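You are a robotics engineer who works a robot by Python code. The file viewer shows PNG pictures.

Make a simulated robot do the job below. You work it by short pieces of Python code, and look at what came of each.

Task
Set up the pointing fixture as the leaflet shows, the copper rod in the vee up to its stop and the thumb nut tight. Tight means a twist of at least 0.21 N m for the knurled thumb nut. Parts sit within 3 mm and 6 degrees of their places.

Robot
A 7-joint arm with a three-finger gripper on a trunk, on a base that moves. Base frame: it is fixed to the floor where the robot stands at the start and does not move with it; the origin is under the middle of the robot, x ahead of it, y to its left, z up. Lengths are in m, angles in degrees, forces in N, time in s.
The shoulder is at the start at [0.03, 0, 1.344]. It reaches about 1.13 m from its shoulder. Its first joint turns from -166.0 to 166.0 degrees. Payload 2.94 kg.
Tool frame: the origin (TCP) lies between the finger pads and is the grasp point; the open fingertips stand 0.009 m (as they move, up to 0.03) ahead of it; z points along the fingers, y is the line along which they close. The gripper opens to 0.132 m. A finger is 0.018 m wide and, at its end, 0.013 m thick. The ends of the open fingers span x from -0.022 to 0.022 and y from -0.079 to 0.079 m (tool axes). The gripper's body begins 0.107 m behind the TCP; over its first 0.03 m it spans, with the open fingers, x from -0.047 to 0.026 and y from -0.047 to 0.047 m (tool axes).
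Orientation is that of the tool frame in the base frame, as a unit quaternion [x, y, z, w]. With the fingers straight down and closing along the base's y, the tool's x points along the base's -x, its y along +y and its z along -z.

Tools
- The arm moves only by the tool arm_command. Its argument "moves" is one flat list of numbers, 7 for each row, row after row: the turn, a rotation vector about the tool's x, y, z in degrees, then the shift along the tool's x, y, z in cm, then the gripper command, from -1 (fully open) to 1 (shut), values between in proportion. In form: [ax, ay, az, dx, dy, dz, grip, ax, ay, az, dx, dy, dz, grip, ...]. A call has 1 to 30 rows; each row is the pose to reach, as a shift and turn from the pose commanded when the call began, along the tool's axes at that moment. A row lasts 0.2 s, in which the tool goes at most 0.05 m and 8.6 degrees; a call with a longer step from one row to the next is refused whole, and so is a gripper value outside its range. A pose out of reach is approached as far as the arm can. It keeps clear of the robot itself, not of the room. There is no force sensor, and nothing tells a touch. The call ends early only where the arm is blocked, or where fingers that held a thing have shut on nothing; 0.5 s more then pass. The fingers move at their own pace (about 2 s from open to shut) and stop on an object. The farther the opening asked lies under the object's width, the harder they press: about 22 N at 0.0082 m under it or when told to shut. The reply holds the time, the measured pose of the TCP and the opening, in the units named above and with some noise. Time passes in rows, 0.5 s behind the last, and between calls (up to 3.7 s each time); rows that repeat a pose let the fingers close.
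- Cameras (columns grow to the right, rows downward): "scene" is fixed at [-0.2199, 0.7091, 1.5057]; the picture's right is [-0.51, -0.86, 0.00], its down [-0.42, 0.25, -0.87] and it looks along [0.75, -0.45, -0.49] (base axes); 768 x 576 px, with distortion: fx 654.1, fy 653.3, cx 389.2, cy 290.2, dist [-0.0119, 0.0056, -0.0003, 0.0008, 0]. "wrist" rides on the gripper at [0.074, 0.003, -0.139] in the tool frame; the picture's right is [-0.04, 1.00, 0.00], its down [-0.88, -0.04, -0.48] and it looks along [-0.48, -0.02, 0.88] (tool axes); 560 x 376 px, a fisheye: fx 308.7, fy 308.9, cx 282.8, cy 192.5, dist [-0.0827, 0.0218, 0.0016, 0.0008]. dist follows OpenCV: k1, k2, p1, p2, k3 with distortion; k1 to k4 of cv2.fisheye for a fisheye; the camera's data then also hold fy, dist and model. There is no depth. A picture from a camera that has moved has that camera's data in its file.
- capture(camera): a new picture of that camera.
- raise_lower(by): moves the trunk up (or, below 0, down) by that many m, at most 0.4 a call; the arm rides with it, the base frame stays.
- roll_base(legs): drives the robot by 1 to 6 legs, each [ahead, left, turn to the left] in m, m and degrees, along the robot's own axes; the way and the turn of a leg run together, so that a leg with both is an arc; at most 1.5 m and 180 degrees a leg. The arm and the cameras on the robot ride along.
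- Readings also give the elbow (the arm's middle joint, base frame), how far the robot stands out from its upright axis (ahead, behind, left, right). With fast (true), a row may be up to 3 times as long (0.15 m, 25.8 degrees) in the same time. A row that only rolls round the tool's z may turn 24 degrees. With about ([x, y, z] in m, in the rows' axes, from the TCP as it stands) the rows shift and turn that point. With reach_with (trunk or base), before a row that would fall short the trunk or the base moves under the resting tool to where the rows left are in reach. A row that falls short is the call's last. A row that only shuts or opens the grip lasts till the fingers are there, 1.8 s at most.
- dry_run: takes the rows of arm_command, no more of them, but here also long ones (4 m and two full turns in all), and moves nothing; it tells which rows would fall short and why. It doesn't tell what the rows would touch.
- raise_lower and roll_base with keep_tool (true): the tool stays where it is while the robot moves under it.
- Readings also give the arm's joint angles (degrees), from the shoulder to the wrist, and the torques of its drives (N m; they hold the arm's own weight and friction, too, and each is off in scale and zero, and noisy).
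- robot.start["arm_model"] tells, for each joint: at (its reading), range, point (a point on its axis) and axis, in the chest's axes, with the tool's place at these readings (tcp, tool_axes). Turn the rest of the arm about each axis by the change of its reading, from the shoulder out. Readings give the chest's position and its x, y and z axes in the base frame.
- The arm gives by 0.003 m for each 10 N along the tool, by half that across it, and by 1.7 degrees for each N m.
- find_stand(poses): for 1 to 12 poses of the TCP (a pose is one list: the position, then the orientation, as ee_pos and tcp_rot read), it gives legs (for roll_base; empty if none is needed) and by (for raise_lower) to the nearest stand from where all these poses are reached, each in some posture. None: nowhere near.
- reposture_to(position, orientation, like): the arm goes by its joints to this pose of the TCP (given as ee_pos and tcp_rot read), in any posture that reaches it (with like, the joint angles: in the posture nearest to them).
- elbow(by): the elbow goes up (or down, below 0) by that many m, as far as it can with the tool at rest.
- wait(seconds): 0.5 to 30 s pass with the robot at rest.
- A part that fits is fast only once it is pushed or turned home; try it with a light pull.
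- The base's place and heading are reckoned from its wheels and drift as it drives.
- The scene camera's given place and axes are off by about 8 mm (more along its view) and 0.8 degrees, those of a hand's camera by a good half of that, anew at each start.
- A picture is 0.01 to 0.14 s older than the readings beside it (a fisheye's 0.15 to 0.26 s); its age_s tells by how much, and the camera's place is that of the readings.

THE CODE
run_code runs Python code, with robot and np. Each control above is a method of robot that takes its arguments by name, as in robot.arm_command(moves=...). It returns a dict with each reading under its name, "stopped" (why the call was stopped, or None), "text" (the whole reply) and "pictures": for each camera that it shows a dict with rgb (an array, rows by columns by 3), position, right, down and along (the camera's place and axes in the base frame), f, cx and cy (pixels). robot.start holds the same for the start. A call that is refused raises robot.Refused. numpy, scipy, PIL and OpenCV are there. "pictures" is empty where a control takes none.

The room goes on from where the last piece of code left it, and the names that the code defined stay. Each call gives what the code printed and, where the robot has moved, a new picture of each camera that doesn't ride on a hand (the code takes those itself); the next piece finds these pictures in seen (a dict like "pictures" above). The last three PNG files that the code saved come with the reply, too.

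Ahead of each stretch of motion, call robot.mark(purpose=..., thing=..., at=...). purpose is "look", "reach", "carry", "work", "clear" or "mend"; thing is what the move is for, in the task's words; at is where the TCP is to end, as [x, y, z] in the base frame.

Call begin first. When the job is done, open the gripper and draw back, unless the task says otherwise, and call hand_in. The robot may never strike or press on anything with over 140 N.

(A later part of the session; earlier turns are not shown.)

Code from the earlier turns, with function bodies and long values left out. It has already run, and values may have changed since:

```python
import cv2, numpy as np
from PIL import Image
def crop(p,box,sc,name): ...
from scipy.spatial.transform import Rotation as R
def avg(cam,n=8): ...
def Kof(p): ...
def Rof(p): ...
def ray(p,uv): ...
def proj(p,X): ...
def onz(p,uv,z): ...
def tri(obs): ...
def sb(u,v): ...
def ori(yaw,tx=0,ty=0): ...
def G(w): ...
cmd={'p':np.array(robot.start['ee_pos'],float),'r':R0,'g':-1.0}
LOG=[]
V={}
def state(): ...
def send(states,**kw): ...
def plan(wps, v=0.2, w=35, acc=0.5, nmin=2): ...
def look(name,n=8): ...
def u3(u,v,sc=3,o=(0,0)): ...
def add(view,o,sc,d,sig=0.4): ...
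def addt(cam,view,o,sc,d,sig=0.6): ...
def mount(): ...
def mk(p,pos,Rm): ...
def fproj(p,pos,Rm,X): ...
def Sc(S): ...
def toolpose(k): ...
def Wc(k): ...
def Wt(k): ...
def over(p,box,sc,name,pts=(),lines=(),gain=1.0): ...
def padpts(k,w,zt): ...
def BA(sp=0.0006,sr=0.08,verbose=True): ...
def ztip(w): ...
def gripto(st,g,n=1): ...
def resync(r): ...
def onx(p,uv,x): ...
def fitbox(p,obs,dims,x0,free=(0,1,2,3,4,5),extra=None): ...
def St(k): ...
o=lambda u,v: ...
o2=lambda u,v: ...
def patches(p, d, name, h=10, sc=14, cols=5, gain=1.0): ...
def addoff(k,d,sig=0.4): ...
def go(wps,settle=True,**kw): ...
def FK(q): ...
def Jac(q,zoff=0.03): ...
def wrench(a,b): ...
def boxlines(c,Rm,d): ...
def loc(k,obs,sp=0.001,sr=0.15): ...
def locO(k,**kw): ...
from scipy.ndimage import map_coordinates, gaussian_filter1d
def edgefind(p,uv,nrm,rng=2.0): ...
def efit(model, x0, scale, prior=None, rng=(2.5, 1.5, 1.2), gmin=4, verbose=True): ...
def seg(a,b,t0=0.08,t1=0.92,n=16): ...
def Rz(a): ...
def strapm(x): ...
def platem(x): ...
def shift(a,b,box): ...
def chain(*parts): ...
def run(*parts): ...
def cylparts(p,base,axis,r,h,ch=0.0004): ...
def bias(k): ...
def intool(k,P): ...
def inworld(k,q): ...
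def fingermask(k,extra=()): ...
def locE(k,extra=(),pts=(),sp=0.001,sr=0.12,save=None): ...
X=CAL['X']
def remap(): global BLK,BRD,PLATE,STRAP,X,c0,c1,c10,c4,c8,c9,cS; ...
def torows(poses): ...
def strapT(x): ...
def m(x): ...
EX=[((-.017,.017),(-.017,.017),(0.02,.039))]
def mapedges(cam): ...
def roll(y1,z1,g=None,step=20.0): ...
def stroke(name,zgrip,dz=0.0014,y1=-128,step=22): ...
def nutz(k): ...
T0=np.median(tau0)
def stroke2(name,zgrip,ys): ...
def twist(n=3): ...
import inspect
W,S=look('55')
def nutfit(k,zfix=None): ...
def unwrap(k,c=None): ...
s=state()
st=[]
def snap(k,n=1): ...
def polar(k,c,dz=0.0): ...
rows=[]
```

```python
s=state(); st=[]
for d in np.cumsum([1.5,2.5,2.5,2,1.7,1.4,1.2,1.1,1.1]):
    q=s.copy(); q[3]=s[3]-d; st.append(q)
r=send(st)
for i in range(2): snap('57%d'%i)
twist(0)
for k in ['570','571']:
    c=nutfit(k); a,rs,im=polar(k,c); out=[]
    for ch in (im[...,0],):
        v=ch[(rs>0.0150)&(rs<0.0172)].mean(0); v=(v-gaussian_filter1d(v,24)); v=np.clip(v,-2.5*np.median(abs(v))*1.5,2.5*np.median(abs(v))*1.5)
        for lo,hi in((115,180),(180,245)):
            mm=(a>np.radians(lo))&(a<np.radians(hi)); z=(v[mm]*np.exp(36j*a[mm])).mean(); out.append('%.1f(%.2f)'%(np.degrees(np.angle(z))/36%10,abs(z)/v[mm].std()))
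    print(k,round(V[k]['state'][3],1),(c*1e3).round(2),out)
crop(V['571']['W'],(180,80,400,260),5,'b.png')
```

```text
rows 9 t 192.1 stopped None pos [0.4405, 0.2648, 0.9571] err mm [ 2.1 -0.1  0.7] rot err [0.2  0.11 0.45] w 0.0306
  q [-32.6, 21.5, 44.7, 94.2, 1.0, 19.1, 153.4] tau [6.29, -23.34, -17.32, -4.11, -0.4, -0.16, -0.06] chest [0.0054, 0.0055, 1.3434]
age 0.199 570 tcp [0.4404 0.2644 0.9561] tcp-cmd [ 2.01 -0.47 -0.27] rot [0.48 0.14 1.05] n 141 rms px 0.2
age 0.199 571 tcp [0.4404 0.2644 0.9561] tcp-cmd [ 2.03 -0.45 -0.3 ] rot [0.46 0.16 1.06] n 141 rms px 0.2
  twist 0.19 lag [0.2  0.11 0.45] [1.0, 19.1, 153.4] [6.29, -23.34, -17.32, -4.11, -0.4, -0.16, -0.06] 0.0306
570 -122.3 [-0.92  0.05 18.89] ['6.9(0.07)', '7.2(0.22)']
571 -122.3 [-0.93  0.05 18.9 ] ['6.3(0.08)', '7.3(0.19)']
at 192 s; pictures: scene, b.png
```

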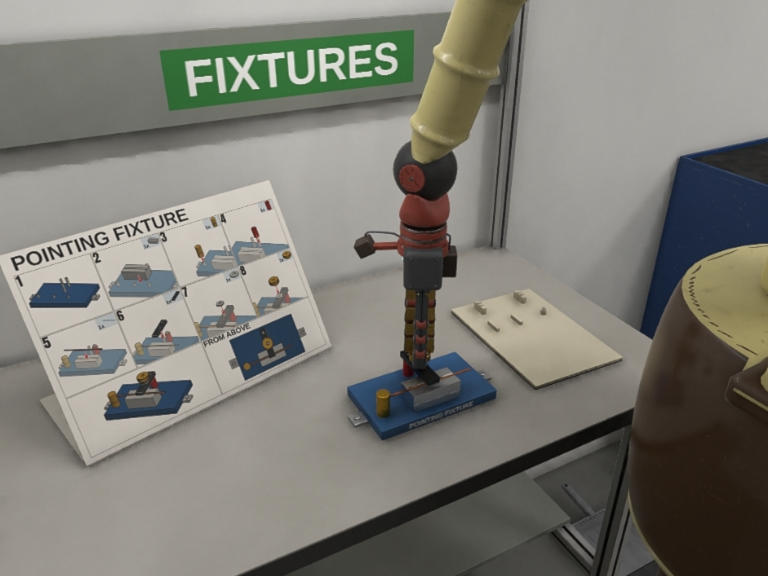

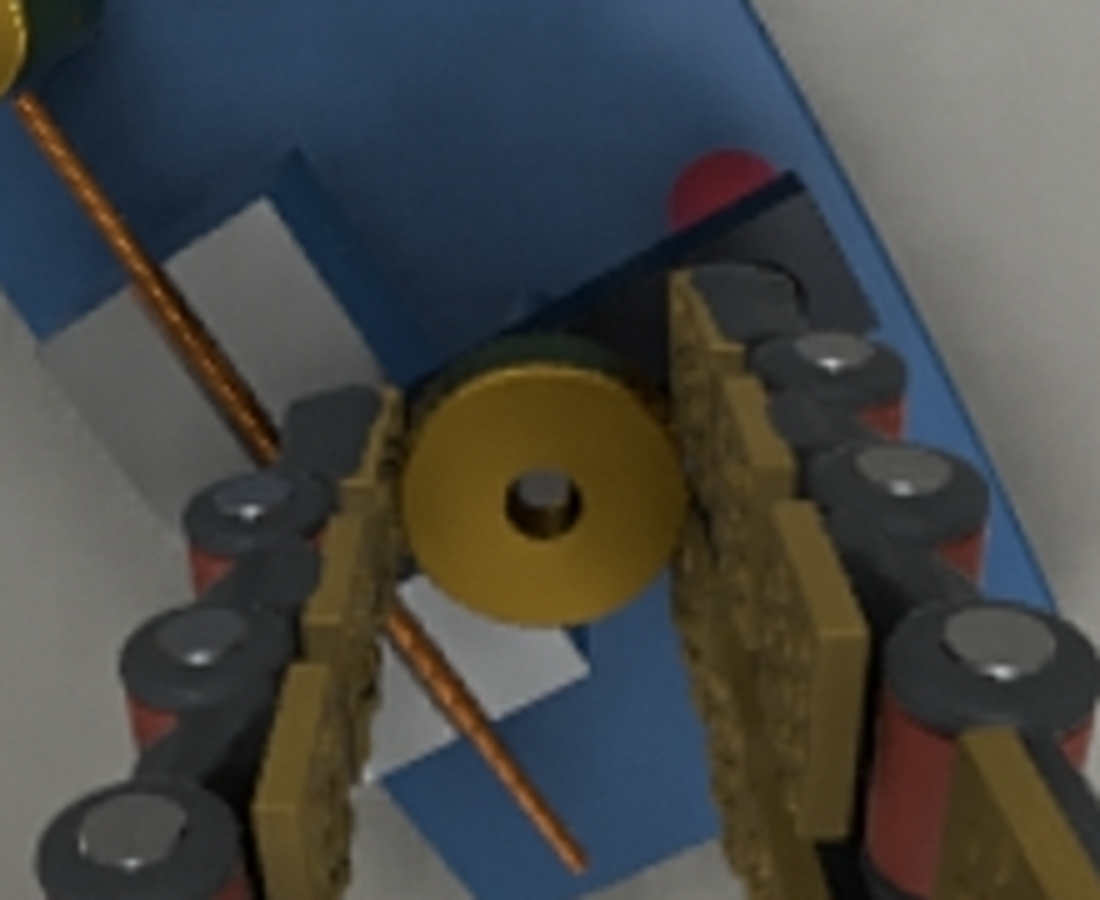

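```python
tw=[]
for j in range(5):
    s=state(); st=[]
    for d in (0.5,1.0):
        q=s.copy(); q[3]=s[3]-d; st.append(q)
    r=send(st); snap('58%d'%j); tw.append((r['joint torques'][6]-T0,(R.from_quat(r['tcp_rot'])*cmd['r'].inv()).as_rotvec(degrees=True)[2]))
    if r['stopped']: print(r['text']); break
print(np.round(tw,2),np.mean(tw,0))
```

```text
rows 2 t 192.8 stopped None pos [0.4406, 0.2647, 0.9571] err mm [ 2.2 -0.2  0.7] rot err [0.05 0.16 0.27] w 0.0306
  q [-32.6, 21.7, 44.6, 94.0, 0.7, 19.5, 154.9] tau [4.81, -23.72, -18.45, -4.28, -0.18, -0.57, -0.36] chest [0.0053, 0.0053, 1.3434]
age 0.217 580 tcp [0.4404 0.2642 0.9562] tcp-cmd [ 2.03 -0.71 -0.24] rot [0.7  0.07 0.84] n 139 rms px 0.21
rows 2 t 193.3 stopped None pos [0.4407, 0.2648, 0.9571] err mm [ 2.3 -0.1  0.7] rot err [0.15 0.21 0.61] w 0.0306
  q [-32.6, 21.8, 44.6, 93.9, 0.8, 19.5, 155.7] tau [4.89, -22.52, -18.0, -4.48, -0.35, -0.55, -0.14] chest [0.005, 0.0053, 1.3423]
age 0.218 581 tcp [0.4406 0.2643 0.9561] tcp-cmd [ 2.18 -0.56 -0.28] rot [0.26 0.33 1.09] n 143 rms px 0.24
rows 2 t 193.9 stopped None pos [0.4391, 0.2644, 0.957] err mm [ 0.7 -0.5  0.6] rot err [0.15 0.21 0.43] w 0.0306
  q [-32.6, 21.8, 44.6, 93.9, 0.9, 19.6, 156.6] tau [4.76, -22.04, -18.26, -5.02, -0.26, -0.73, -0.05] chest [0.005, 0.0052, 1.3423]
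age 0.22 582 tcp [0.4407 0.2644 0.9562] tcp-cmd [ 2.25 -0.45 -0.25] rot [0.35 0.28 0.92] n 140 rms px 0.17
rows 2 t 194.5 stopped None pos [0.4389, 0.2641, 0.957] err mm [ 0.5 -0.8  0.6] rot err [0.26 0.   0.3 ] w 0.0306
  q [-32.6, 21.5, 44.7, 94.2, 0.6, 19.1, 157.9] tau [4.79, -22.62, -16.57, -2.83, -0.54, -0.4, -0.02] chest [0.0055, 0.0056, 1.3423]
age 0.221 583 tcp [0.4406 0.2644 0.9562] tcp-cmd [ 2.18 -0.5  -0.16] rot [ 0.29 -0.01  0.87] n 138 rms px 0.24
rows 2 t 195.0 stopped None pos [0.4389, 0.264, 0.957] err mm [ 0.5 -0.9  0.6] rot err [ 0.41 -0.05  0.69] w 0.0306
  q [-32.6, 21.6, 44.7, 94.2, 0.9, 19.1, 158.3] tau [5.73, -21.59, -17.19, -4.78, -0.41, -0.39, 0.04] chest [0.0053, 0.0054, 1.3423]
age 0.222 584 tcp [0.4405 0.2641 0.9562] tcp-cmd [ 2.05 -0.74 -0.2 ] rot [ 0.46 -0.03  1.27] n 137 rms px 0.2
[[-0.11  0.27]
 [ 0.11  0.61]
 [ 0.2   0.43]
 [ 0.23  0.3 ]
 [ 0.29  0.69]] [0.144  0.4592]
at 195 s; pictures: scene
```

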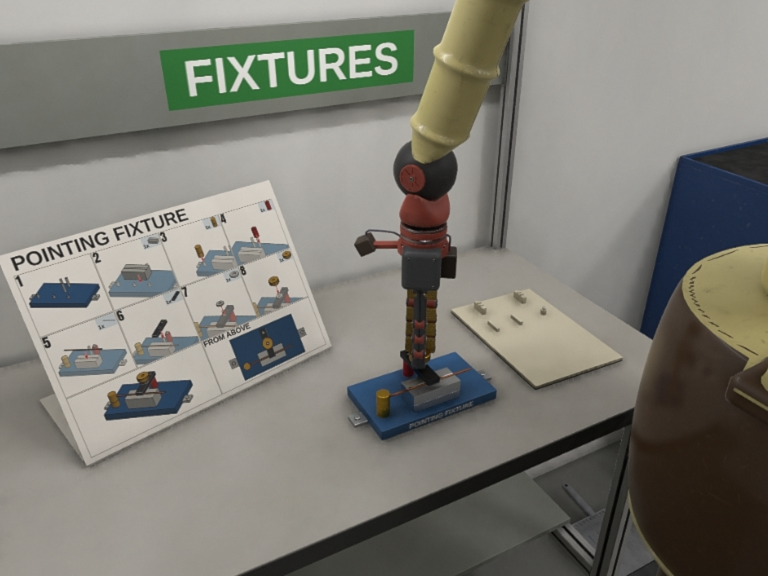

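```python
print({k:np.round(v,4) for k,v in X.items() if k in('post','stud','stop')})
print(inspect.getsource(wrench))
base=[r for s,r in LOG if abs(s[3]+128)<1e-6 and r['time']<170]
b=dict(base[-1]); b['joint torques']=list(np.mean([r['joint torques'] for r in base[1:]],0))
import io,contextlib
for s,r in LOG[-12:]:
    with contextlib.redirect_stdout(io.StringIO()): w=wrench(b,r)
    print(round(s[3],1),round(s[6],2),None if w is None else (np.round(w,2),ori(s[3]).inv().apply(np.array(w)[:3]).round(1)))
W,S=look('59',16)
crop(S,(385,300,465,400),10,'a.png'); crop(W,(190,100,390,300),5,'b.png')
crop(V['54b']['S'],(385,300,465,400),10,'c.png')
```

```text
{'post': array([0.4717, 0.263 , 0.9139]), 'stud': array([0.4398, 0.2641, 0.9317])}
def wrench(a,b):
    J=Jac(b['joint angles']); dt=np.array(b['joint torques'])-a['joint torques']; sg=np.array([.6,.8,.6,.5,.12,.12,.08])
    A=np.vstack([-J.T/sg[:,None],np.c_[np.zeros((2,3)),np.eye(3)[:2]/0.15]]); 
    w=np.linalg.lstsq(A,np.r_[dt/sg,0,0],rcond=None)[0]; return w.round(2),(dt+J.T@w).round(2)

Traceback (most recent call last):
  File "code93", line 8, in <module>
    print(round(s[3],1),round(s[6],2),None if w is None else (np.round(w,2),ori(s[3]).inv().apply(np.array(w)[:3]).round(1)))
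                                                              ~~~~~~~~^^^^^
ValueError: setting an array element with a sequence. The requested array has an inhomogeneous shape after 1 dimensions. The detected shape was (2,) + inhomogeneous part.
at 195 s; pictures: none, as the robot has not moved
```

```python
for s,r in LOG[-12:]:
    w,res=wrench(b,r); print(round(s[3],1),round(s[6],2),w,'tool F',ori(s[3]).inv().apply(w[:3]).round(1))
W,S=look('59',16)
crop(S,(385,300,465,400),10,'a.png'); crop(W,(190,100,390,300),5,'b.png')
crop(V['530']['S'],(385,300,465,400),10,'c.png')
```

```text
35.0 1.0 [-0.05  0.06 -0.12  0.01 -0.02  0.07] tool F [0.  0.1 0.1]
-128.0 1.0 [-0.46  2.31 -0.96 -0.    0.01  0.2 ] tool F [ 1.5 -1.8  1. ]
10.0 0.38 [ 1.15 -0.27  1.59  0.02  0.04  0.05] tool F [-1.1 -0.5 -1.6]
-40.0 1.0 [ 3.84 -1.91  2.4  -0.18 -0.    0.06] tool F [-4.2  1.  -2.4]
-92.3 1.0 [ 1.4   1.64 -0.15  0.02  0.04  0.14] tool F [1.7 1.3 0.2]
-107.3 1.0 [ 0.12  2.38 -0.68 -0.05  0.09  0.26] tool F [ 2.3 -0.6  0.7]
-122.3 1.0 [ 0.23  4.4  -0.64 -0.08  0.01  0.27] tool F [ 3.8 -2.2  0.6]
-123.3 1.0 [ 1.17  0.79 -0.48 -0.14  0.01  0.02] tool F [1.3 0.5 0.5]
-124.3 1.0 [ 0.25  1.85  1.07 -0.06  0.02  0.16] tool F [ 1.7 -0.8 -1.1]
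-125.3 1.0 [-0.25  1.18  1.89 -0.04  0.    0.24] tool F [ 0.8 -0.9 -1.9]
-126.3 1.0 [ 0.62  3.29  2.45 -0.05  0.13  0.22] tool F [ 3.  -1.4 -2.4]
-127.3 1.0 [-0.56  3.44  2.12 -0.01 -0.02  0.32] tool F [ 2.4 -2.5 -2.1]
at 195 s; pictures: a.png, b.png, c.png
```

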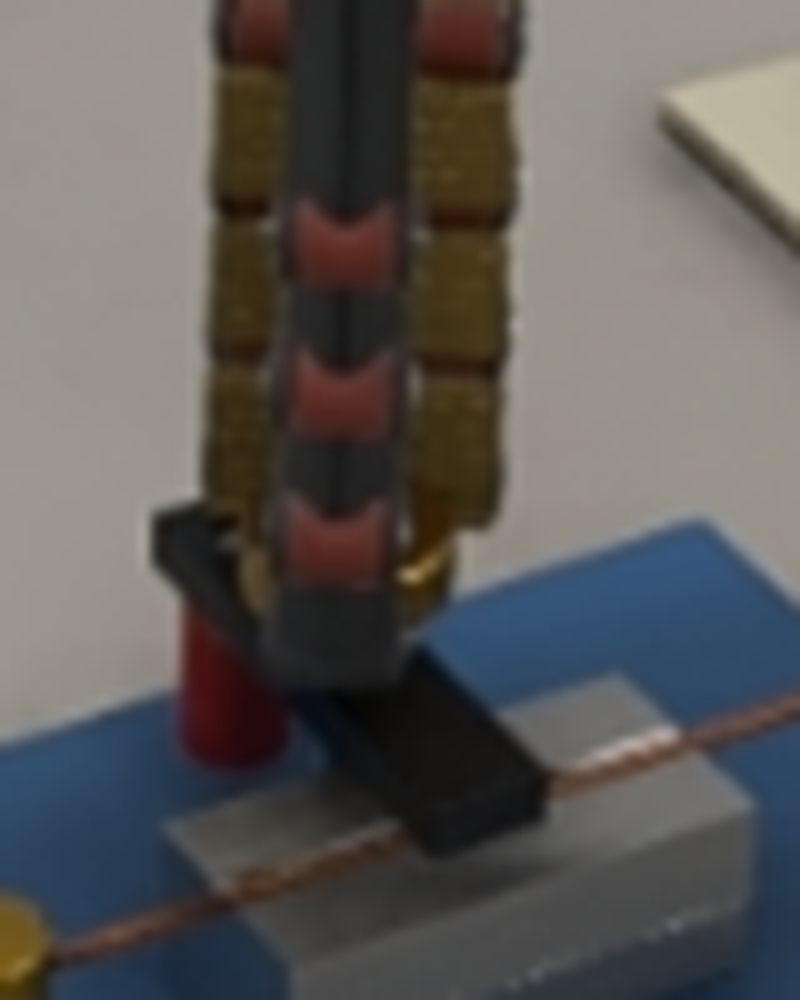

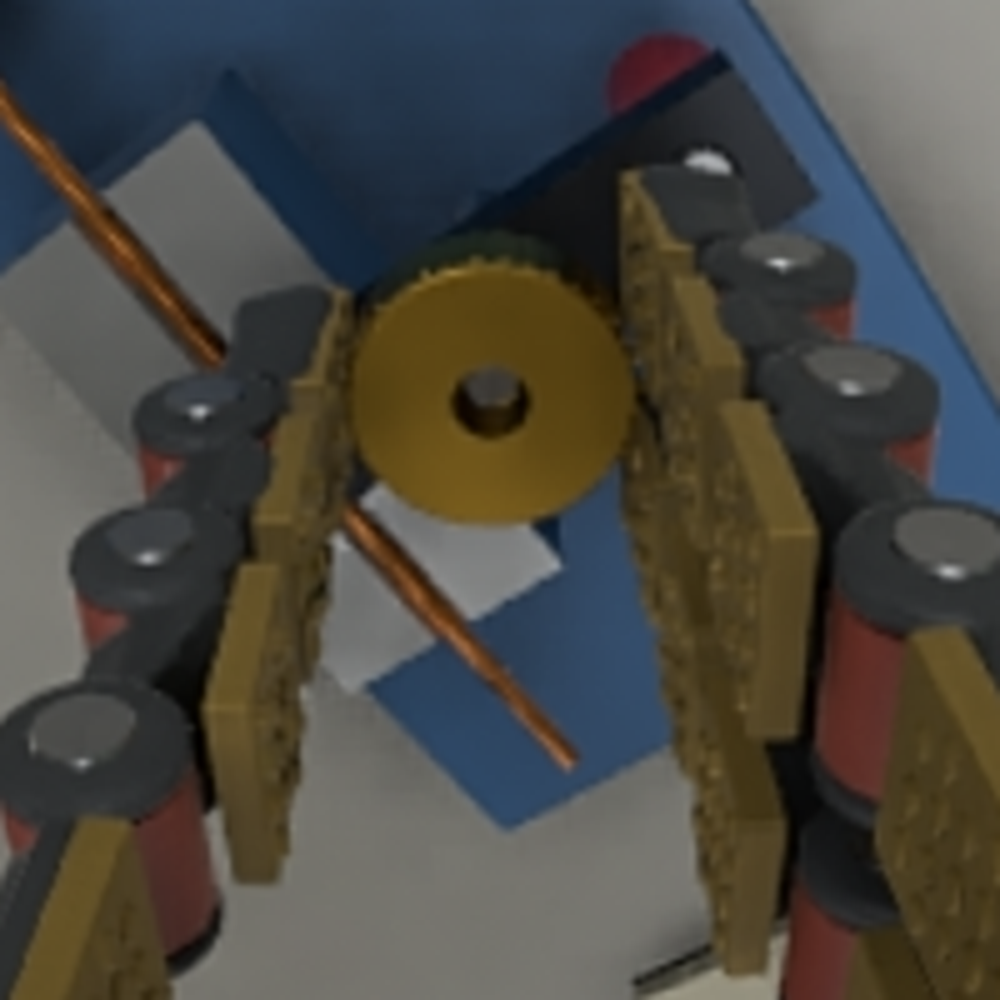

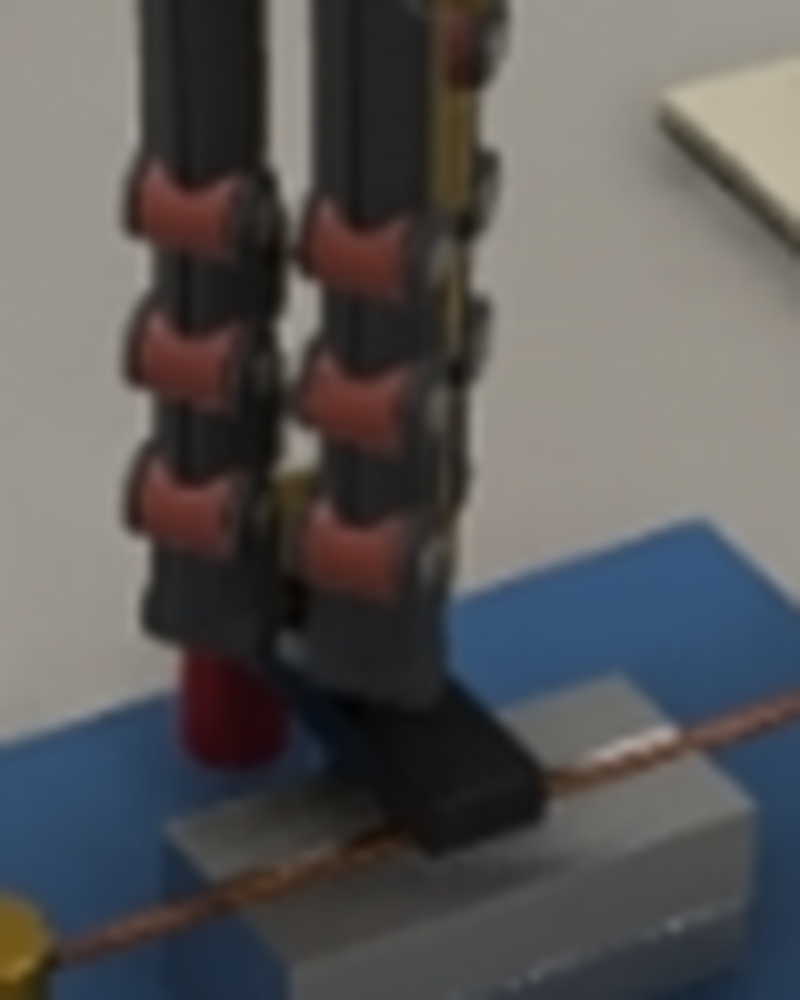

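```python
robot.mark(purpose='work',thing='thumb nut',at=[0.4398,0.2641,0.950])
r=send(gripto([],G(0.041))+roll(-60,0.9503,G(0.041),22))
assert not r['stopped']
look('60b'); locE('60b',EX,sr=0.3)
r=send(gripto([],1.0,2)+roll(-100,0.9503,1.0,6))
snap('600'); twist(0)
look('60'); crop(V['60']['S'],(385,300,465,400),10,'a.png'); crop(V['60']['W'],(190,100,390,300),5,'b.png')
```

```text
rows 7 t 197.2 stopped None pos [0.4393, 0.2636, 0.951] err mm [ 0.8 -1.1  0.7] rot err [ 0.06  0.1  -0.  ] w 0.0411
  q [-32.8, 22.3, 45.1, 93.5, 0.3, 18.9, 92.5] tau [3.0, -22.88, -18.4, -4.52, -0.34, -0.51, -0.25] chest [0.0052, 0.0035, 1.3433]
60b tcp [0.4401 0.2633 0.9494] tcp-cmd [ 1.62 -1.33 -0.86] rot [ 0.19  0.21 -1.33] n 146 rms px 0.3
rows 11 t 200.4 stopped None pos [0.4397, 0.2637, 0.9501] err mm [ 1.3 -1.2 -0.2] rot err [0.09 0.07 0.83] w 0.0307
  q [-32.7, 22.3, 45.1, 93.5, 0.4, 18.9, 131.6] tau [5.3, -24.18, -17.68, -4.69, -0.23, -0.38, 0.16] chest [0.0056, 0.005, 1.3428]
age 0.196 600 tcp [0.4404 0.2642 0.9495] tcp-cmd [ 1.94 -0.75 -0.78] rot [0.26 0.2  1.34] n 119 rms px 0.28
  twist 0.41 lag [0.09 0.07 0.83] [0.4, 18.9, 131.6] [5.3, -24.18, -17.68, -4.69, -0.23, -0.38, 0.16] 0.0307
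at 200 s; pictures: scene, a.png, b.png
```

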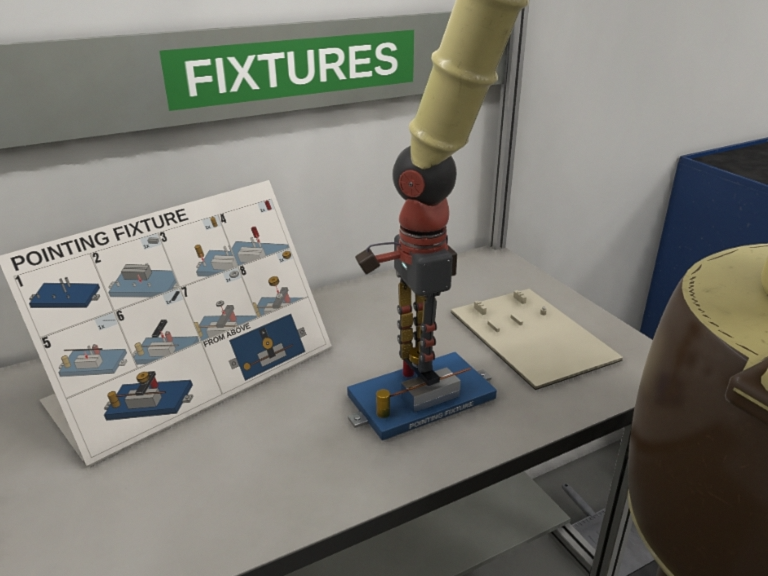

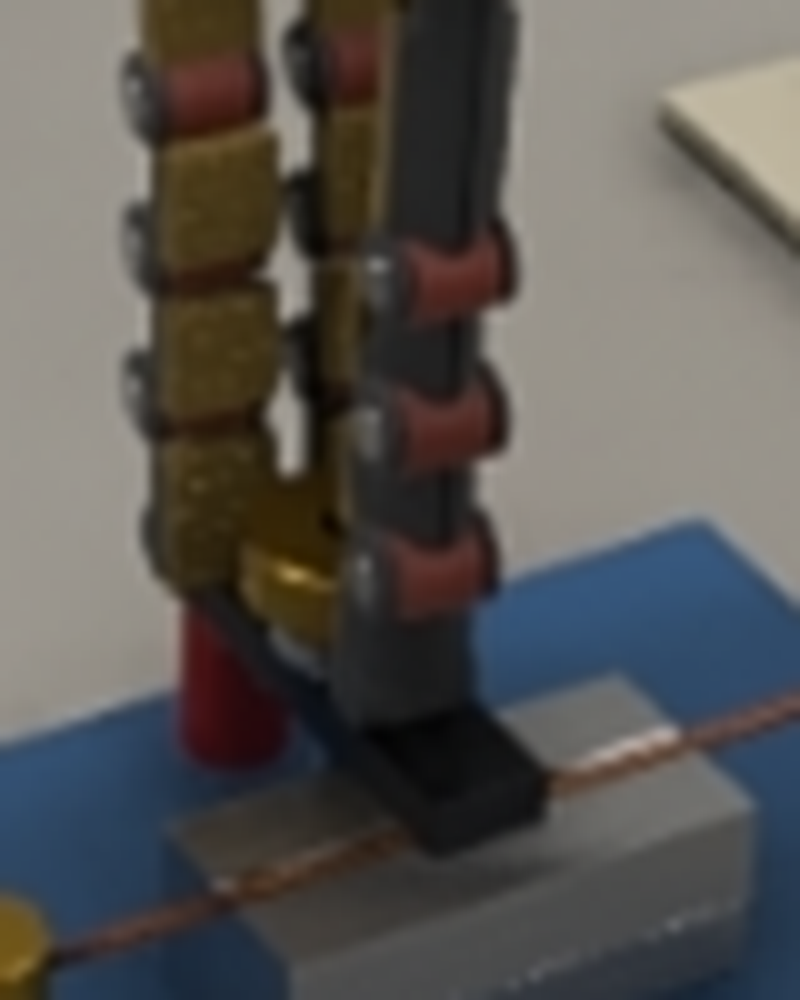

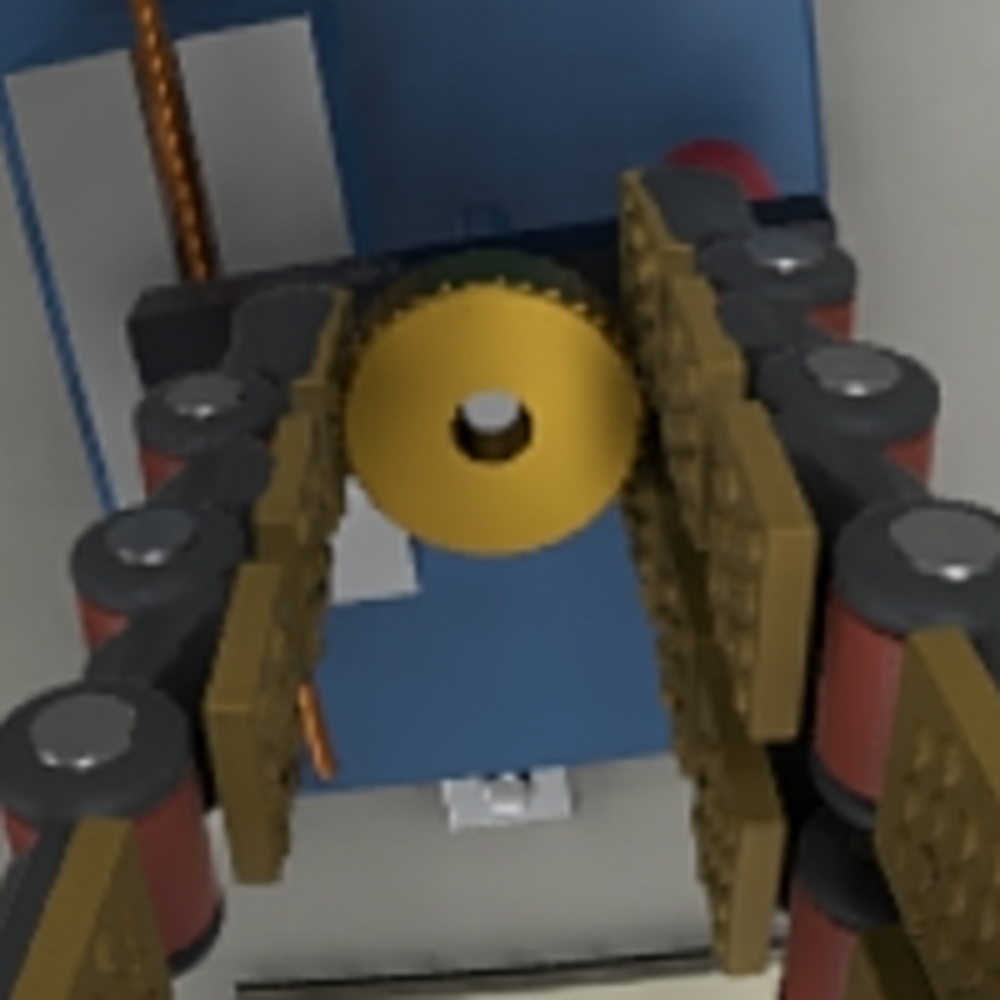

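```python
print(wrench(LOG[-2][1],LOG[-1][1]))
q=robot.wait(seconds=0.5); t2=q['joint torques'][6]-T0; l2=(R.from_quat(q['tcp_rot'])*cmd['r'].inv()).as_rotvec(degrees=True)[2]
print('twist',t2,'lag',l2)
if (t2+l2/1.7)/2>0.24:
    robot.mark(purpose='clear',thing='thumb nut',at=[float(cmd['p'][0]),float(cmd['p'][1]),float(cmd['p'][2]+0.14)])
    r=run(('g',G(0.046),1),('m',[dict(dp=[0,0,0.035],g=G(0.055)),dict(dp=[0,0,0.105],g=-1.0)],dict()))
    print(cmd['p'])
    W,S=look('61',12); crop(S,(335,325,505,450),7,'a.png'); crop(W,(160,20,420,250),5,'b.png')
```

```text
(array([-1.46,  3.21, -1.12, -0.02, -0.  ,  0.43]), array([ 0.18, -0.97,  0.85, -0.31,  0.04, -0.  , -0.02]))
twist 0.24 lag 0.34484684008900274
at 201 s; pictures: scene
```

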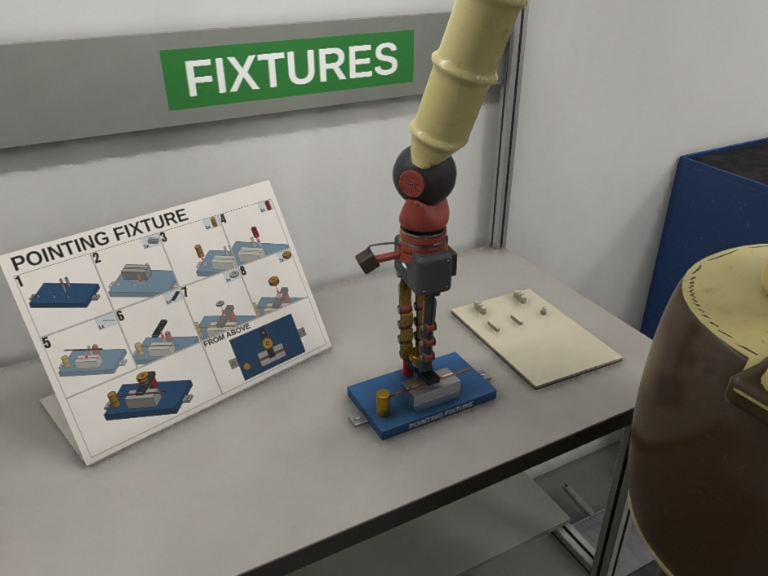

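```python
r=send(roll(-125,0.9503,1.0,6))
snap('610'); twist(0)
def phase(k):
    p=Wt(k); c=nutfit2(k); a,rs,im=polar(k,c); out=[]; ch=im[...,0]
    v=ch[(rs>0.0150)&(rs<0.0172)].mean(0); v=(v-gaussian_filter1d(v,24)); L=3.75*np.median(abs(v)); v=np.clip(v,-L,L)
    for lo,hi in((115,180),(180,245)):
        mm=(a>np.radians(lo))&(a<np.radians(hi)); z=(v[mm]*np.exp(36j*a[mm])).mean(); out.append('%.1f(%.2f)'%(np.degrees(np.angle(z))/36%10,abs(z)/v[mm].std()))
    print(k,round(V[k]['state'][3],1),(c*1e3).round(2),out); return c
exec(inspect.getsource(nutfit).replace('def nutfit','def nutfit2').replace('0.0004,0.020]','0.0,0.0135]').replace('c[2]-0.0205','c[2]-0.0135'))
look('61a'); rows=[]
for k in ['60b','60','61a']:
    c=phase(k); im=np.clip(unwrap(k,c)*1.4,0,255).astype(np.uint8); im[-12:,::80]=255; rows.append(im)
Image.fromarray(np.vstack(rows)).save('a.png')
```

```text
rows 7 t 202.6 stopped None pos [0.44, 0.2653, 0.9499] err mm [ 1.5  0.2 -0.4] rot err [ 0.31 -0.1   0.28] w 0.0306
  q [-32.7, 22.2, 45.2, 93.6, 0.8, 18.5, 156.6] tau [3.98, -23.24, -17.86, -4.69, -0.55, -0.29, -0.06] chest [0.0057, 0.005, 1.3428]
age 0.208 610 tcp [0.4404 0.2647 0.9494] tcp-cmd [ 1.91 -0.32 -0.94] rot [0.11 0.2  2.2 ] n 141 rms px 0.37
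  twist 0.19 lag [ 0.31 -0.1   0.28] [0.8, 18.5, 156.6] [3.98, -23.24, -17.86, -4.69, -0.55, -0.29, -0.06] 0.0306
60b -60.0 [ 0.72  0.3  11.74] ['0.7(0.21)', '1.9(0.26)']
60 -100.0 [-0.43 -0.24 12.49] ['3.5(0.36)', '0.4(0.03)']
61a -125.0 [-1.62  0.16 13.13] ['8.8(0.18)', '5.7(0.21)']
at 203 s; pictures: scene, a.png
```

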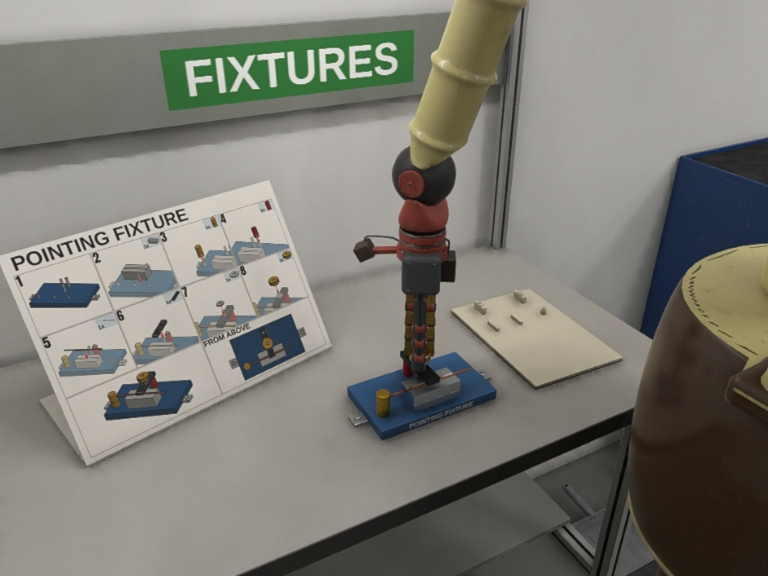

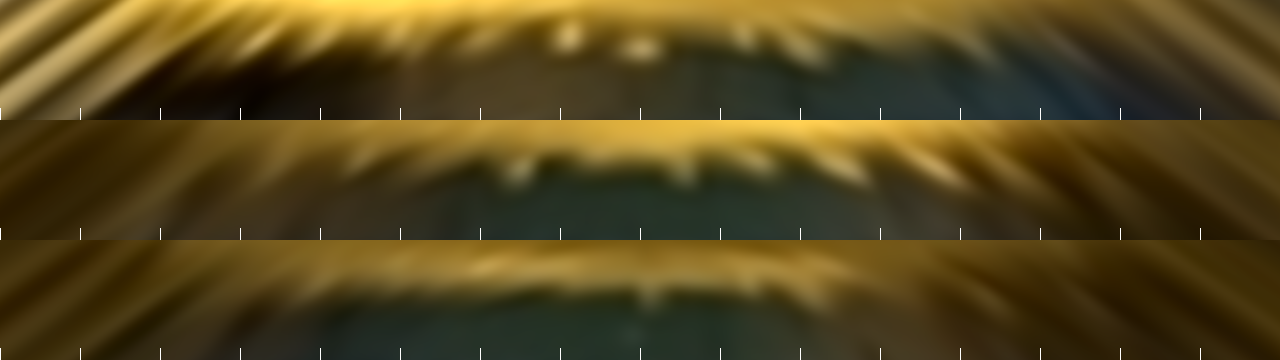

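```python
robot.mark(purpose='clear',thing='thumb nut',at=[float(cmd['p'][0]),float(cmd['p'][1]),float(cmd['p'][2]+0.14)])
r=run(('g',G(0.046),1),('m',[dict(dp=[0,0,0.14],g=-1.0)],dict()))
print(cmd['p'])
W,S=look('62',12); crop(S,(335,325,505,450),7,'a.png'); crop(W,(150,0,430,230),5,'b.png'); crop(S,(90,300,330,440),5,'c.png')
```

```text
rows 8 t 205.2 stopped None pos [0.4383, 0.2648, 1.0909] err mm [-0.2 -0.3  0.6] rot err [0.   0.   0.18] w 0.1322
  q [-32.9, 8.5, 38.4, 100.6, -0.1, 32.3, 157.8] tau [3.31, -19.44, -18.44, -7.57, -0.32, -0.69, -0.26] chest [0.0039, 0.0028, 1.3422]
[0.4385 0.2651 1.0903]
at 205 s; pictures: scene, a.png, b.png, c.png
```

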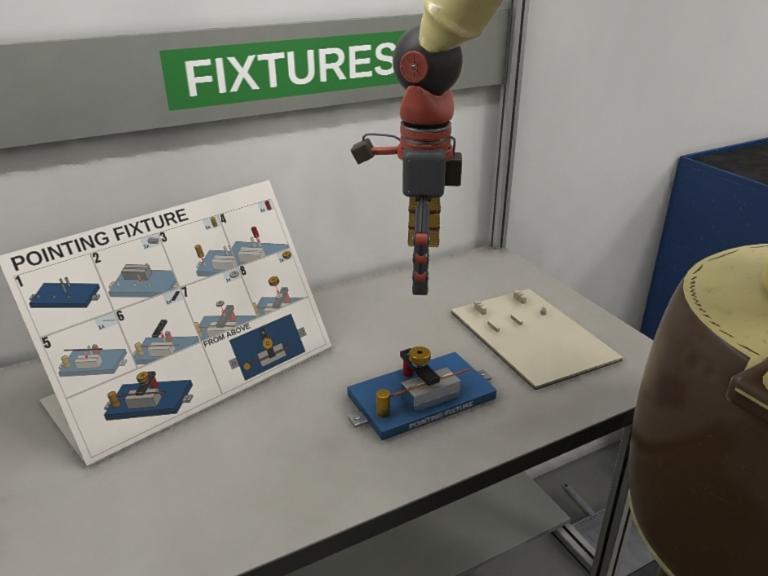

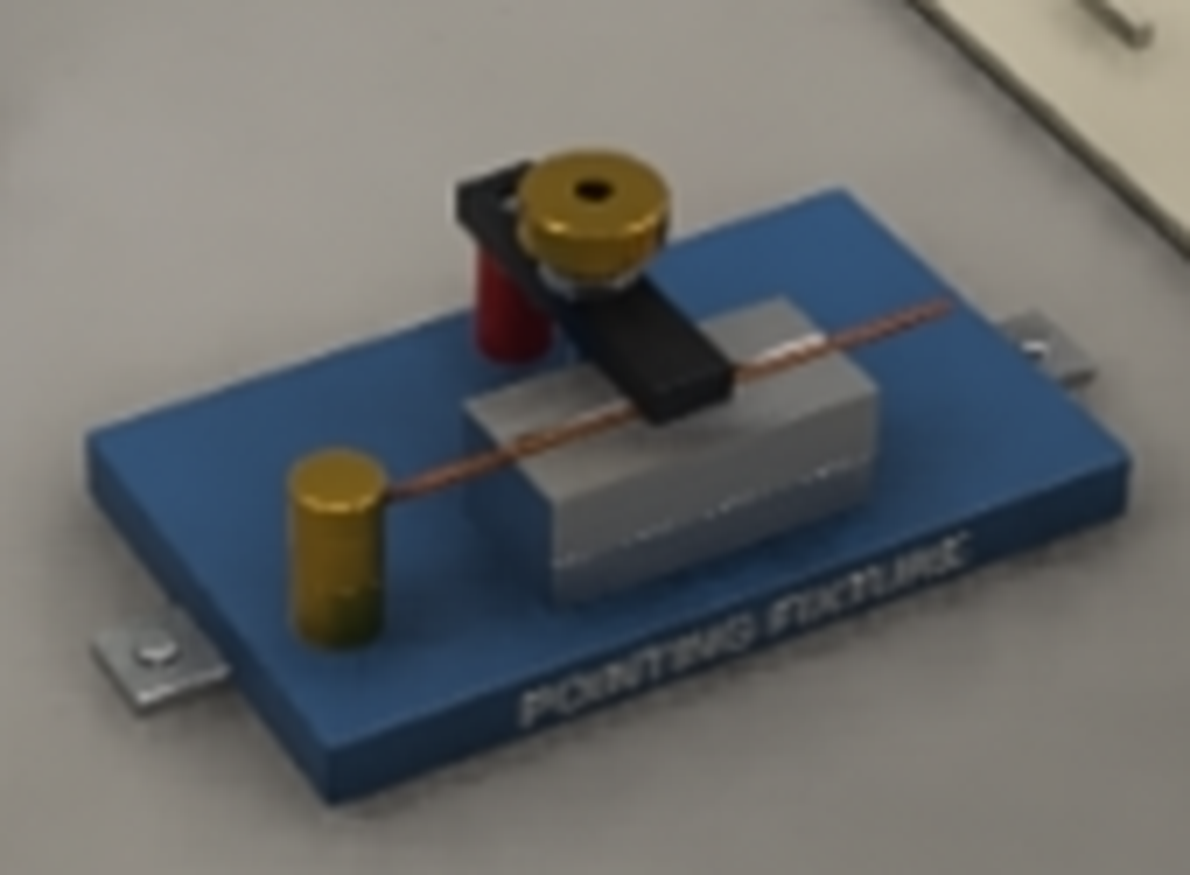

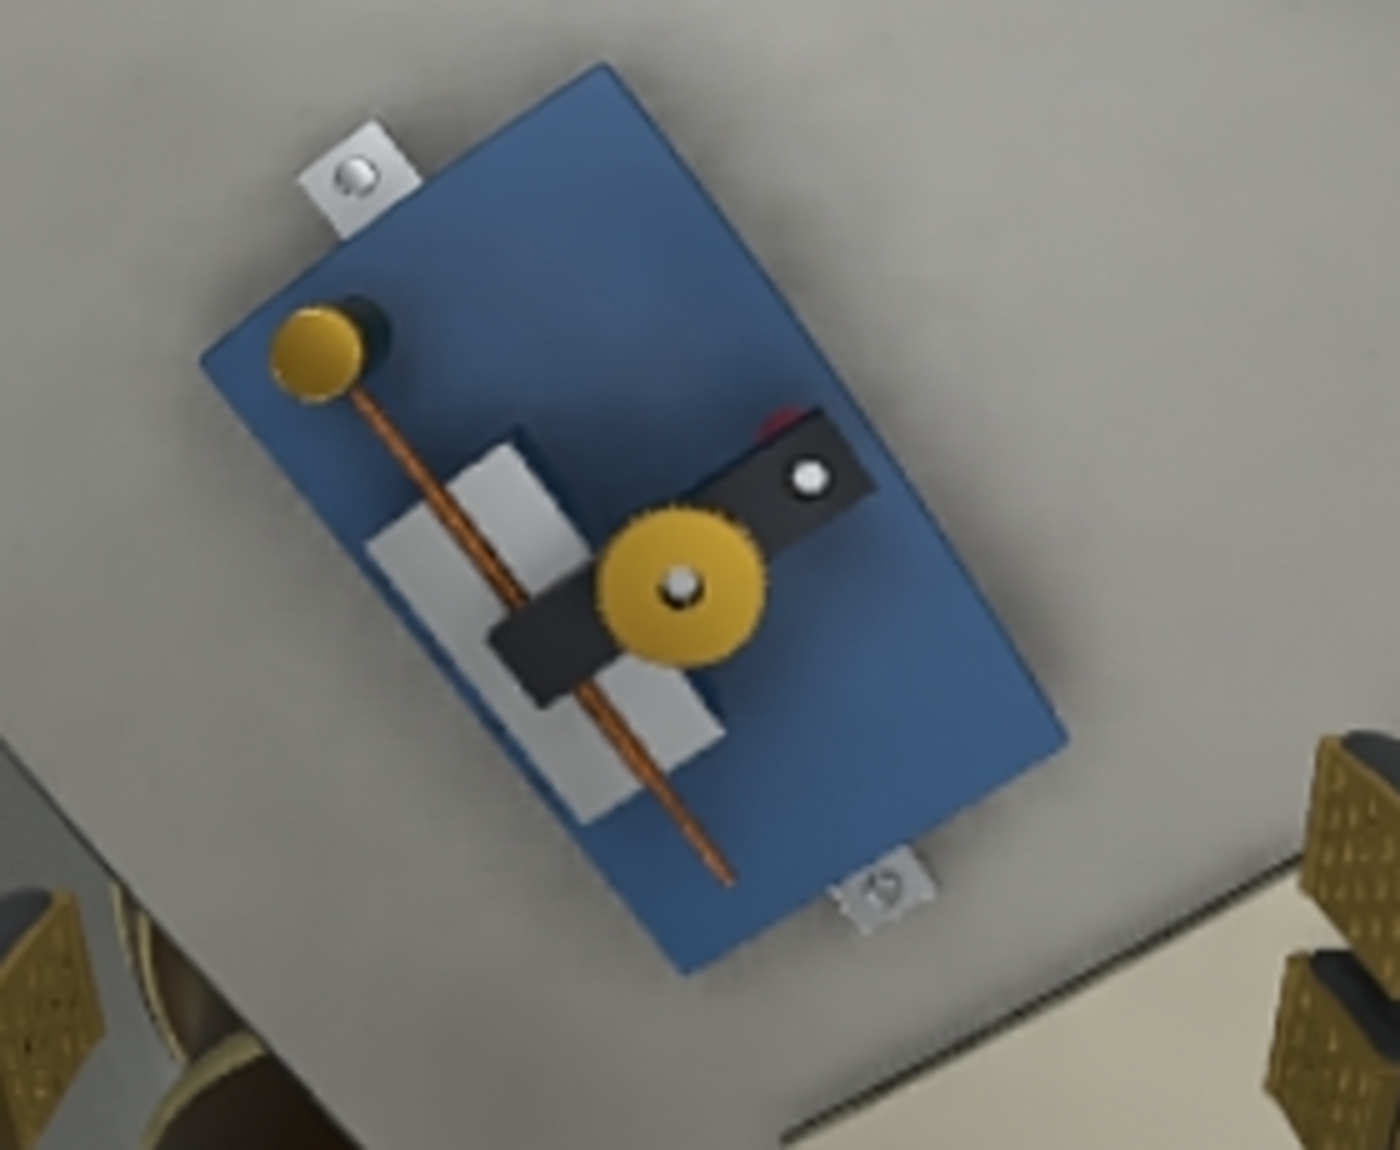

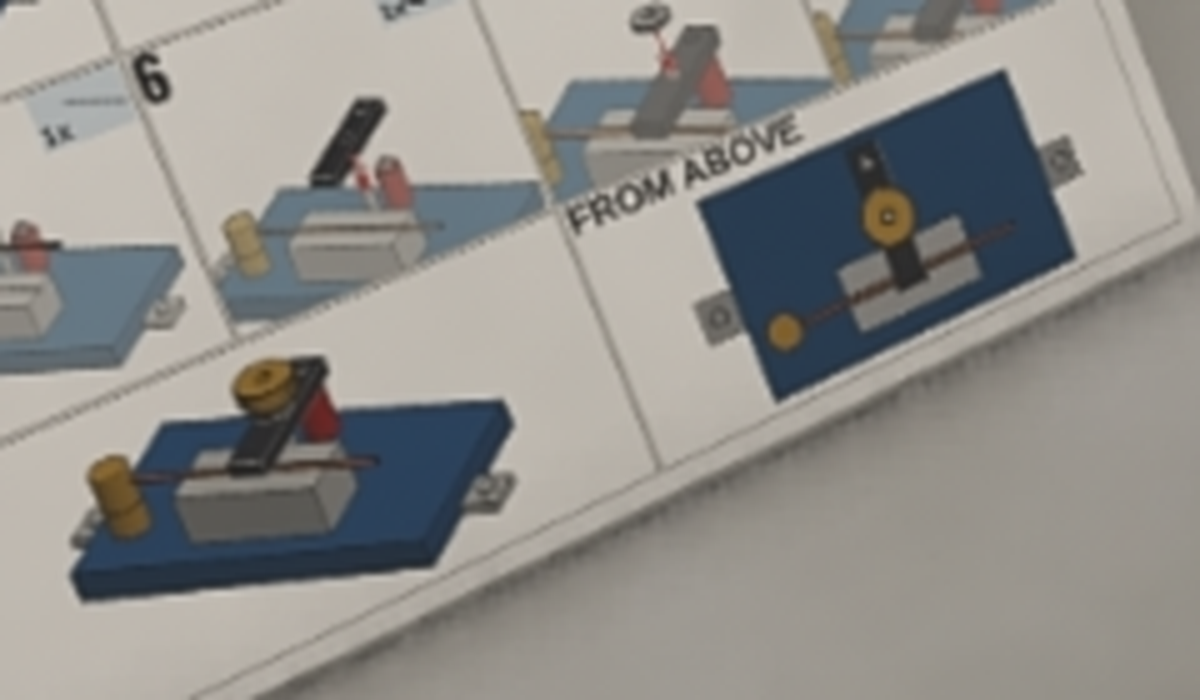

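```python
W,S=look('63',20); locE('63',EX,sr=0.3); p=Wc('63')
def px(u,v): return np.array([150+u/5-0.5,v/5-0.5])
st4=np.array([onz(p,px(*a),0.9157) for a in[(488,635),(541,708),(877,487),(822,408)]])
pl=np.array([onz(p,px(*a),0.8764) for a in[(200,360),(686,975),(1070,740),(606,63)]])
bl=np.array([onz(p,px(*a),0.9057) for a in[(366,545),(583,825)]])
ang=lambda d: round(float(np.degrees(np.arctan2(d[1],d[0]))),1)
print('strap',ang(st4[3]-st4[0]+st4[2]-st4[1]),'plate',ang(pl[3]-pl[0]+pl[2]-pl[1]),ang(pl[0]-pl[1]+pl[3]-pl[2])-90,'block',ang(bl[0]-bl[1])-90,'nutz',nutz('63'))
crop(W,(198,52,244,98),20,'a.png'); crop(S,(370,340,440,420),12,'b.png')
```

```text
63 tcp [0.4399 0.2641 1.0902] tcp-cmd [ 1.45 -0.92 -0.09] rot [ 0.14 -0.05  0.14] n 155 rms px 0.19
strap -1.8 plate -2.2 -2.200000000000003 block -2.5999999999999943 nutz 0.9376
at 205 s; pictures: a.png, b.png
```

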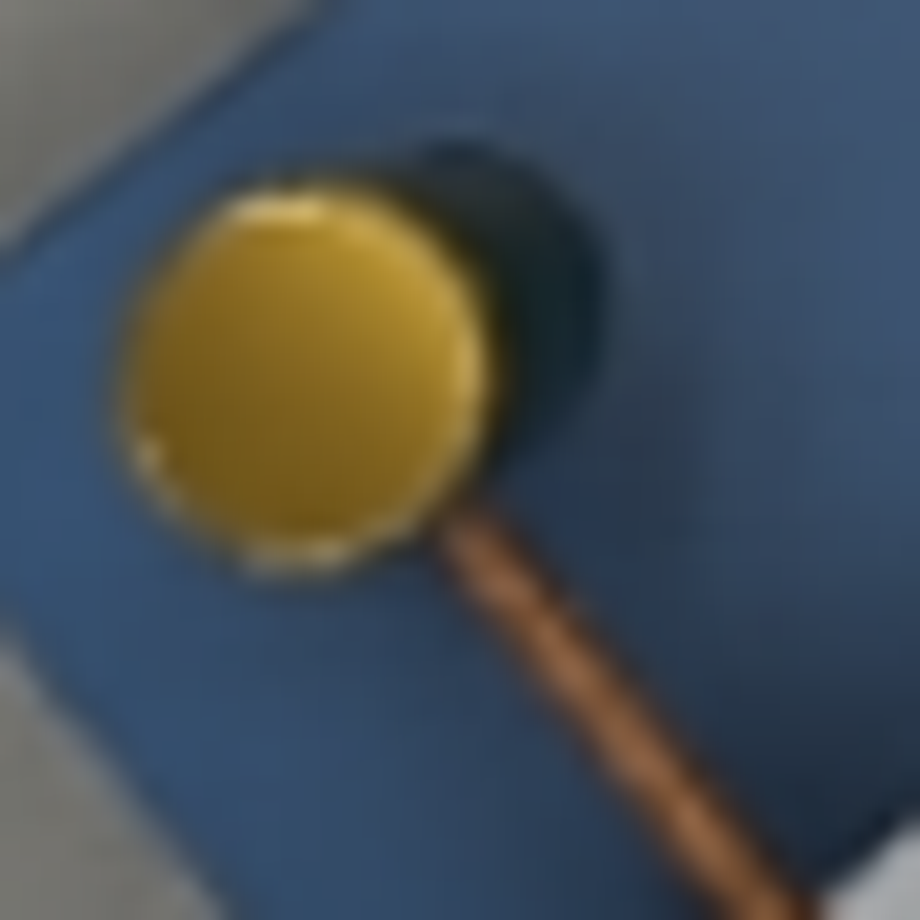

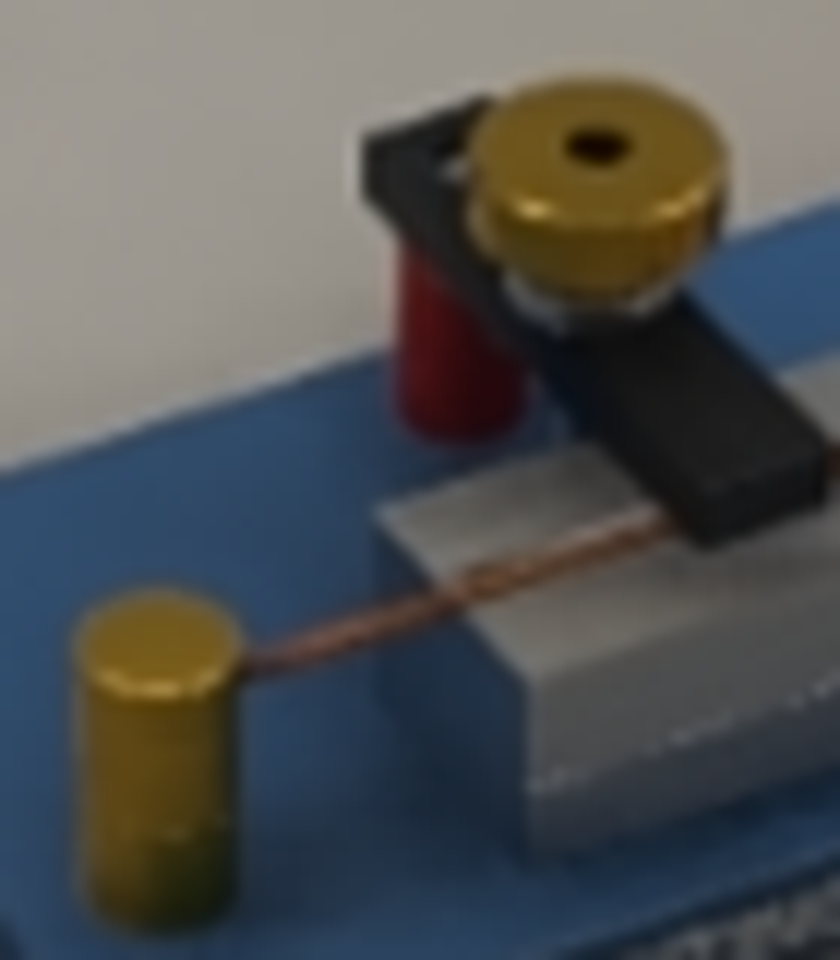

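Request:
hand_in()

```text
Handed in.
```

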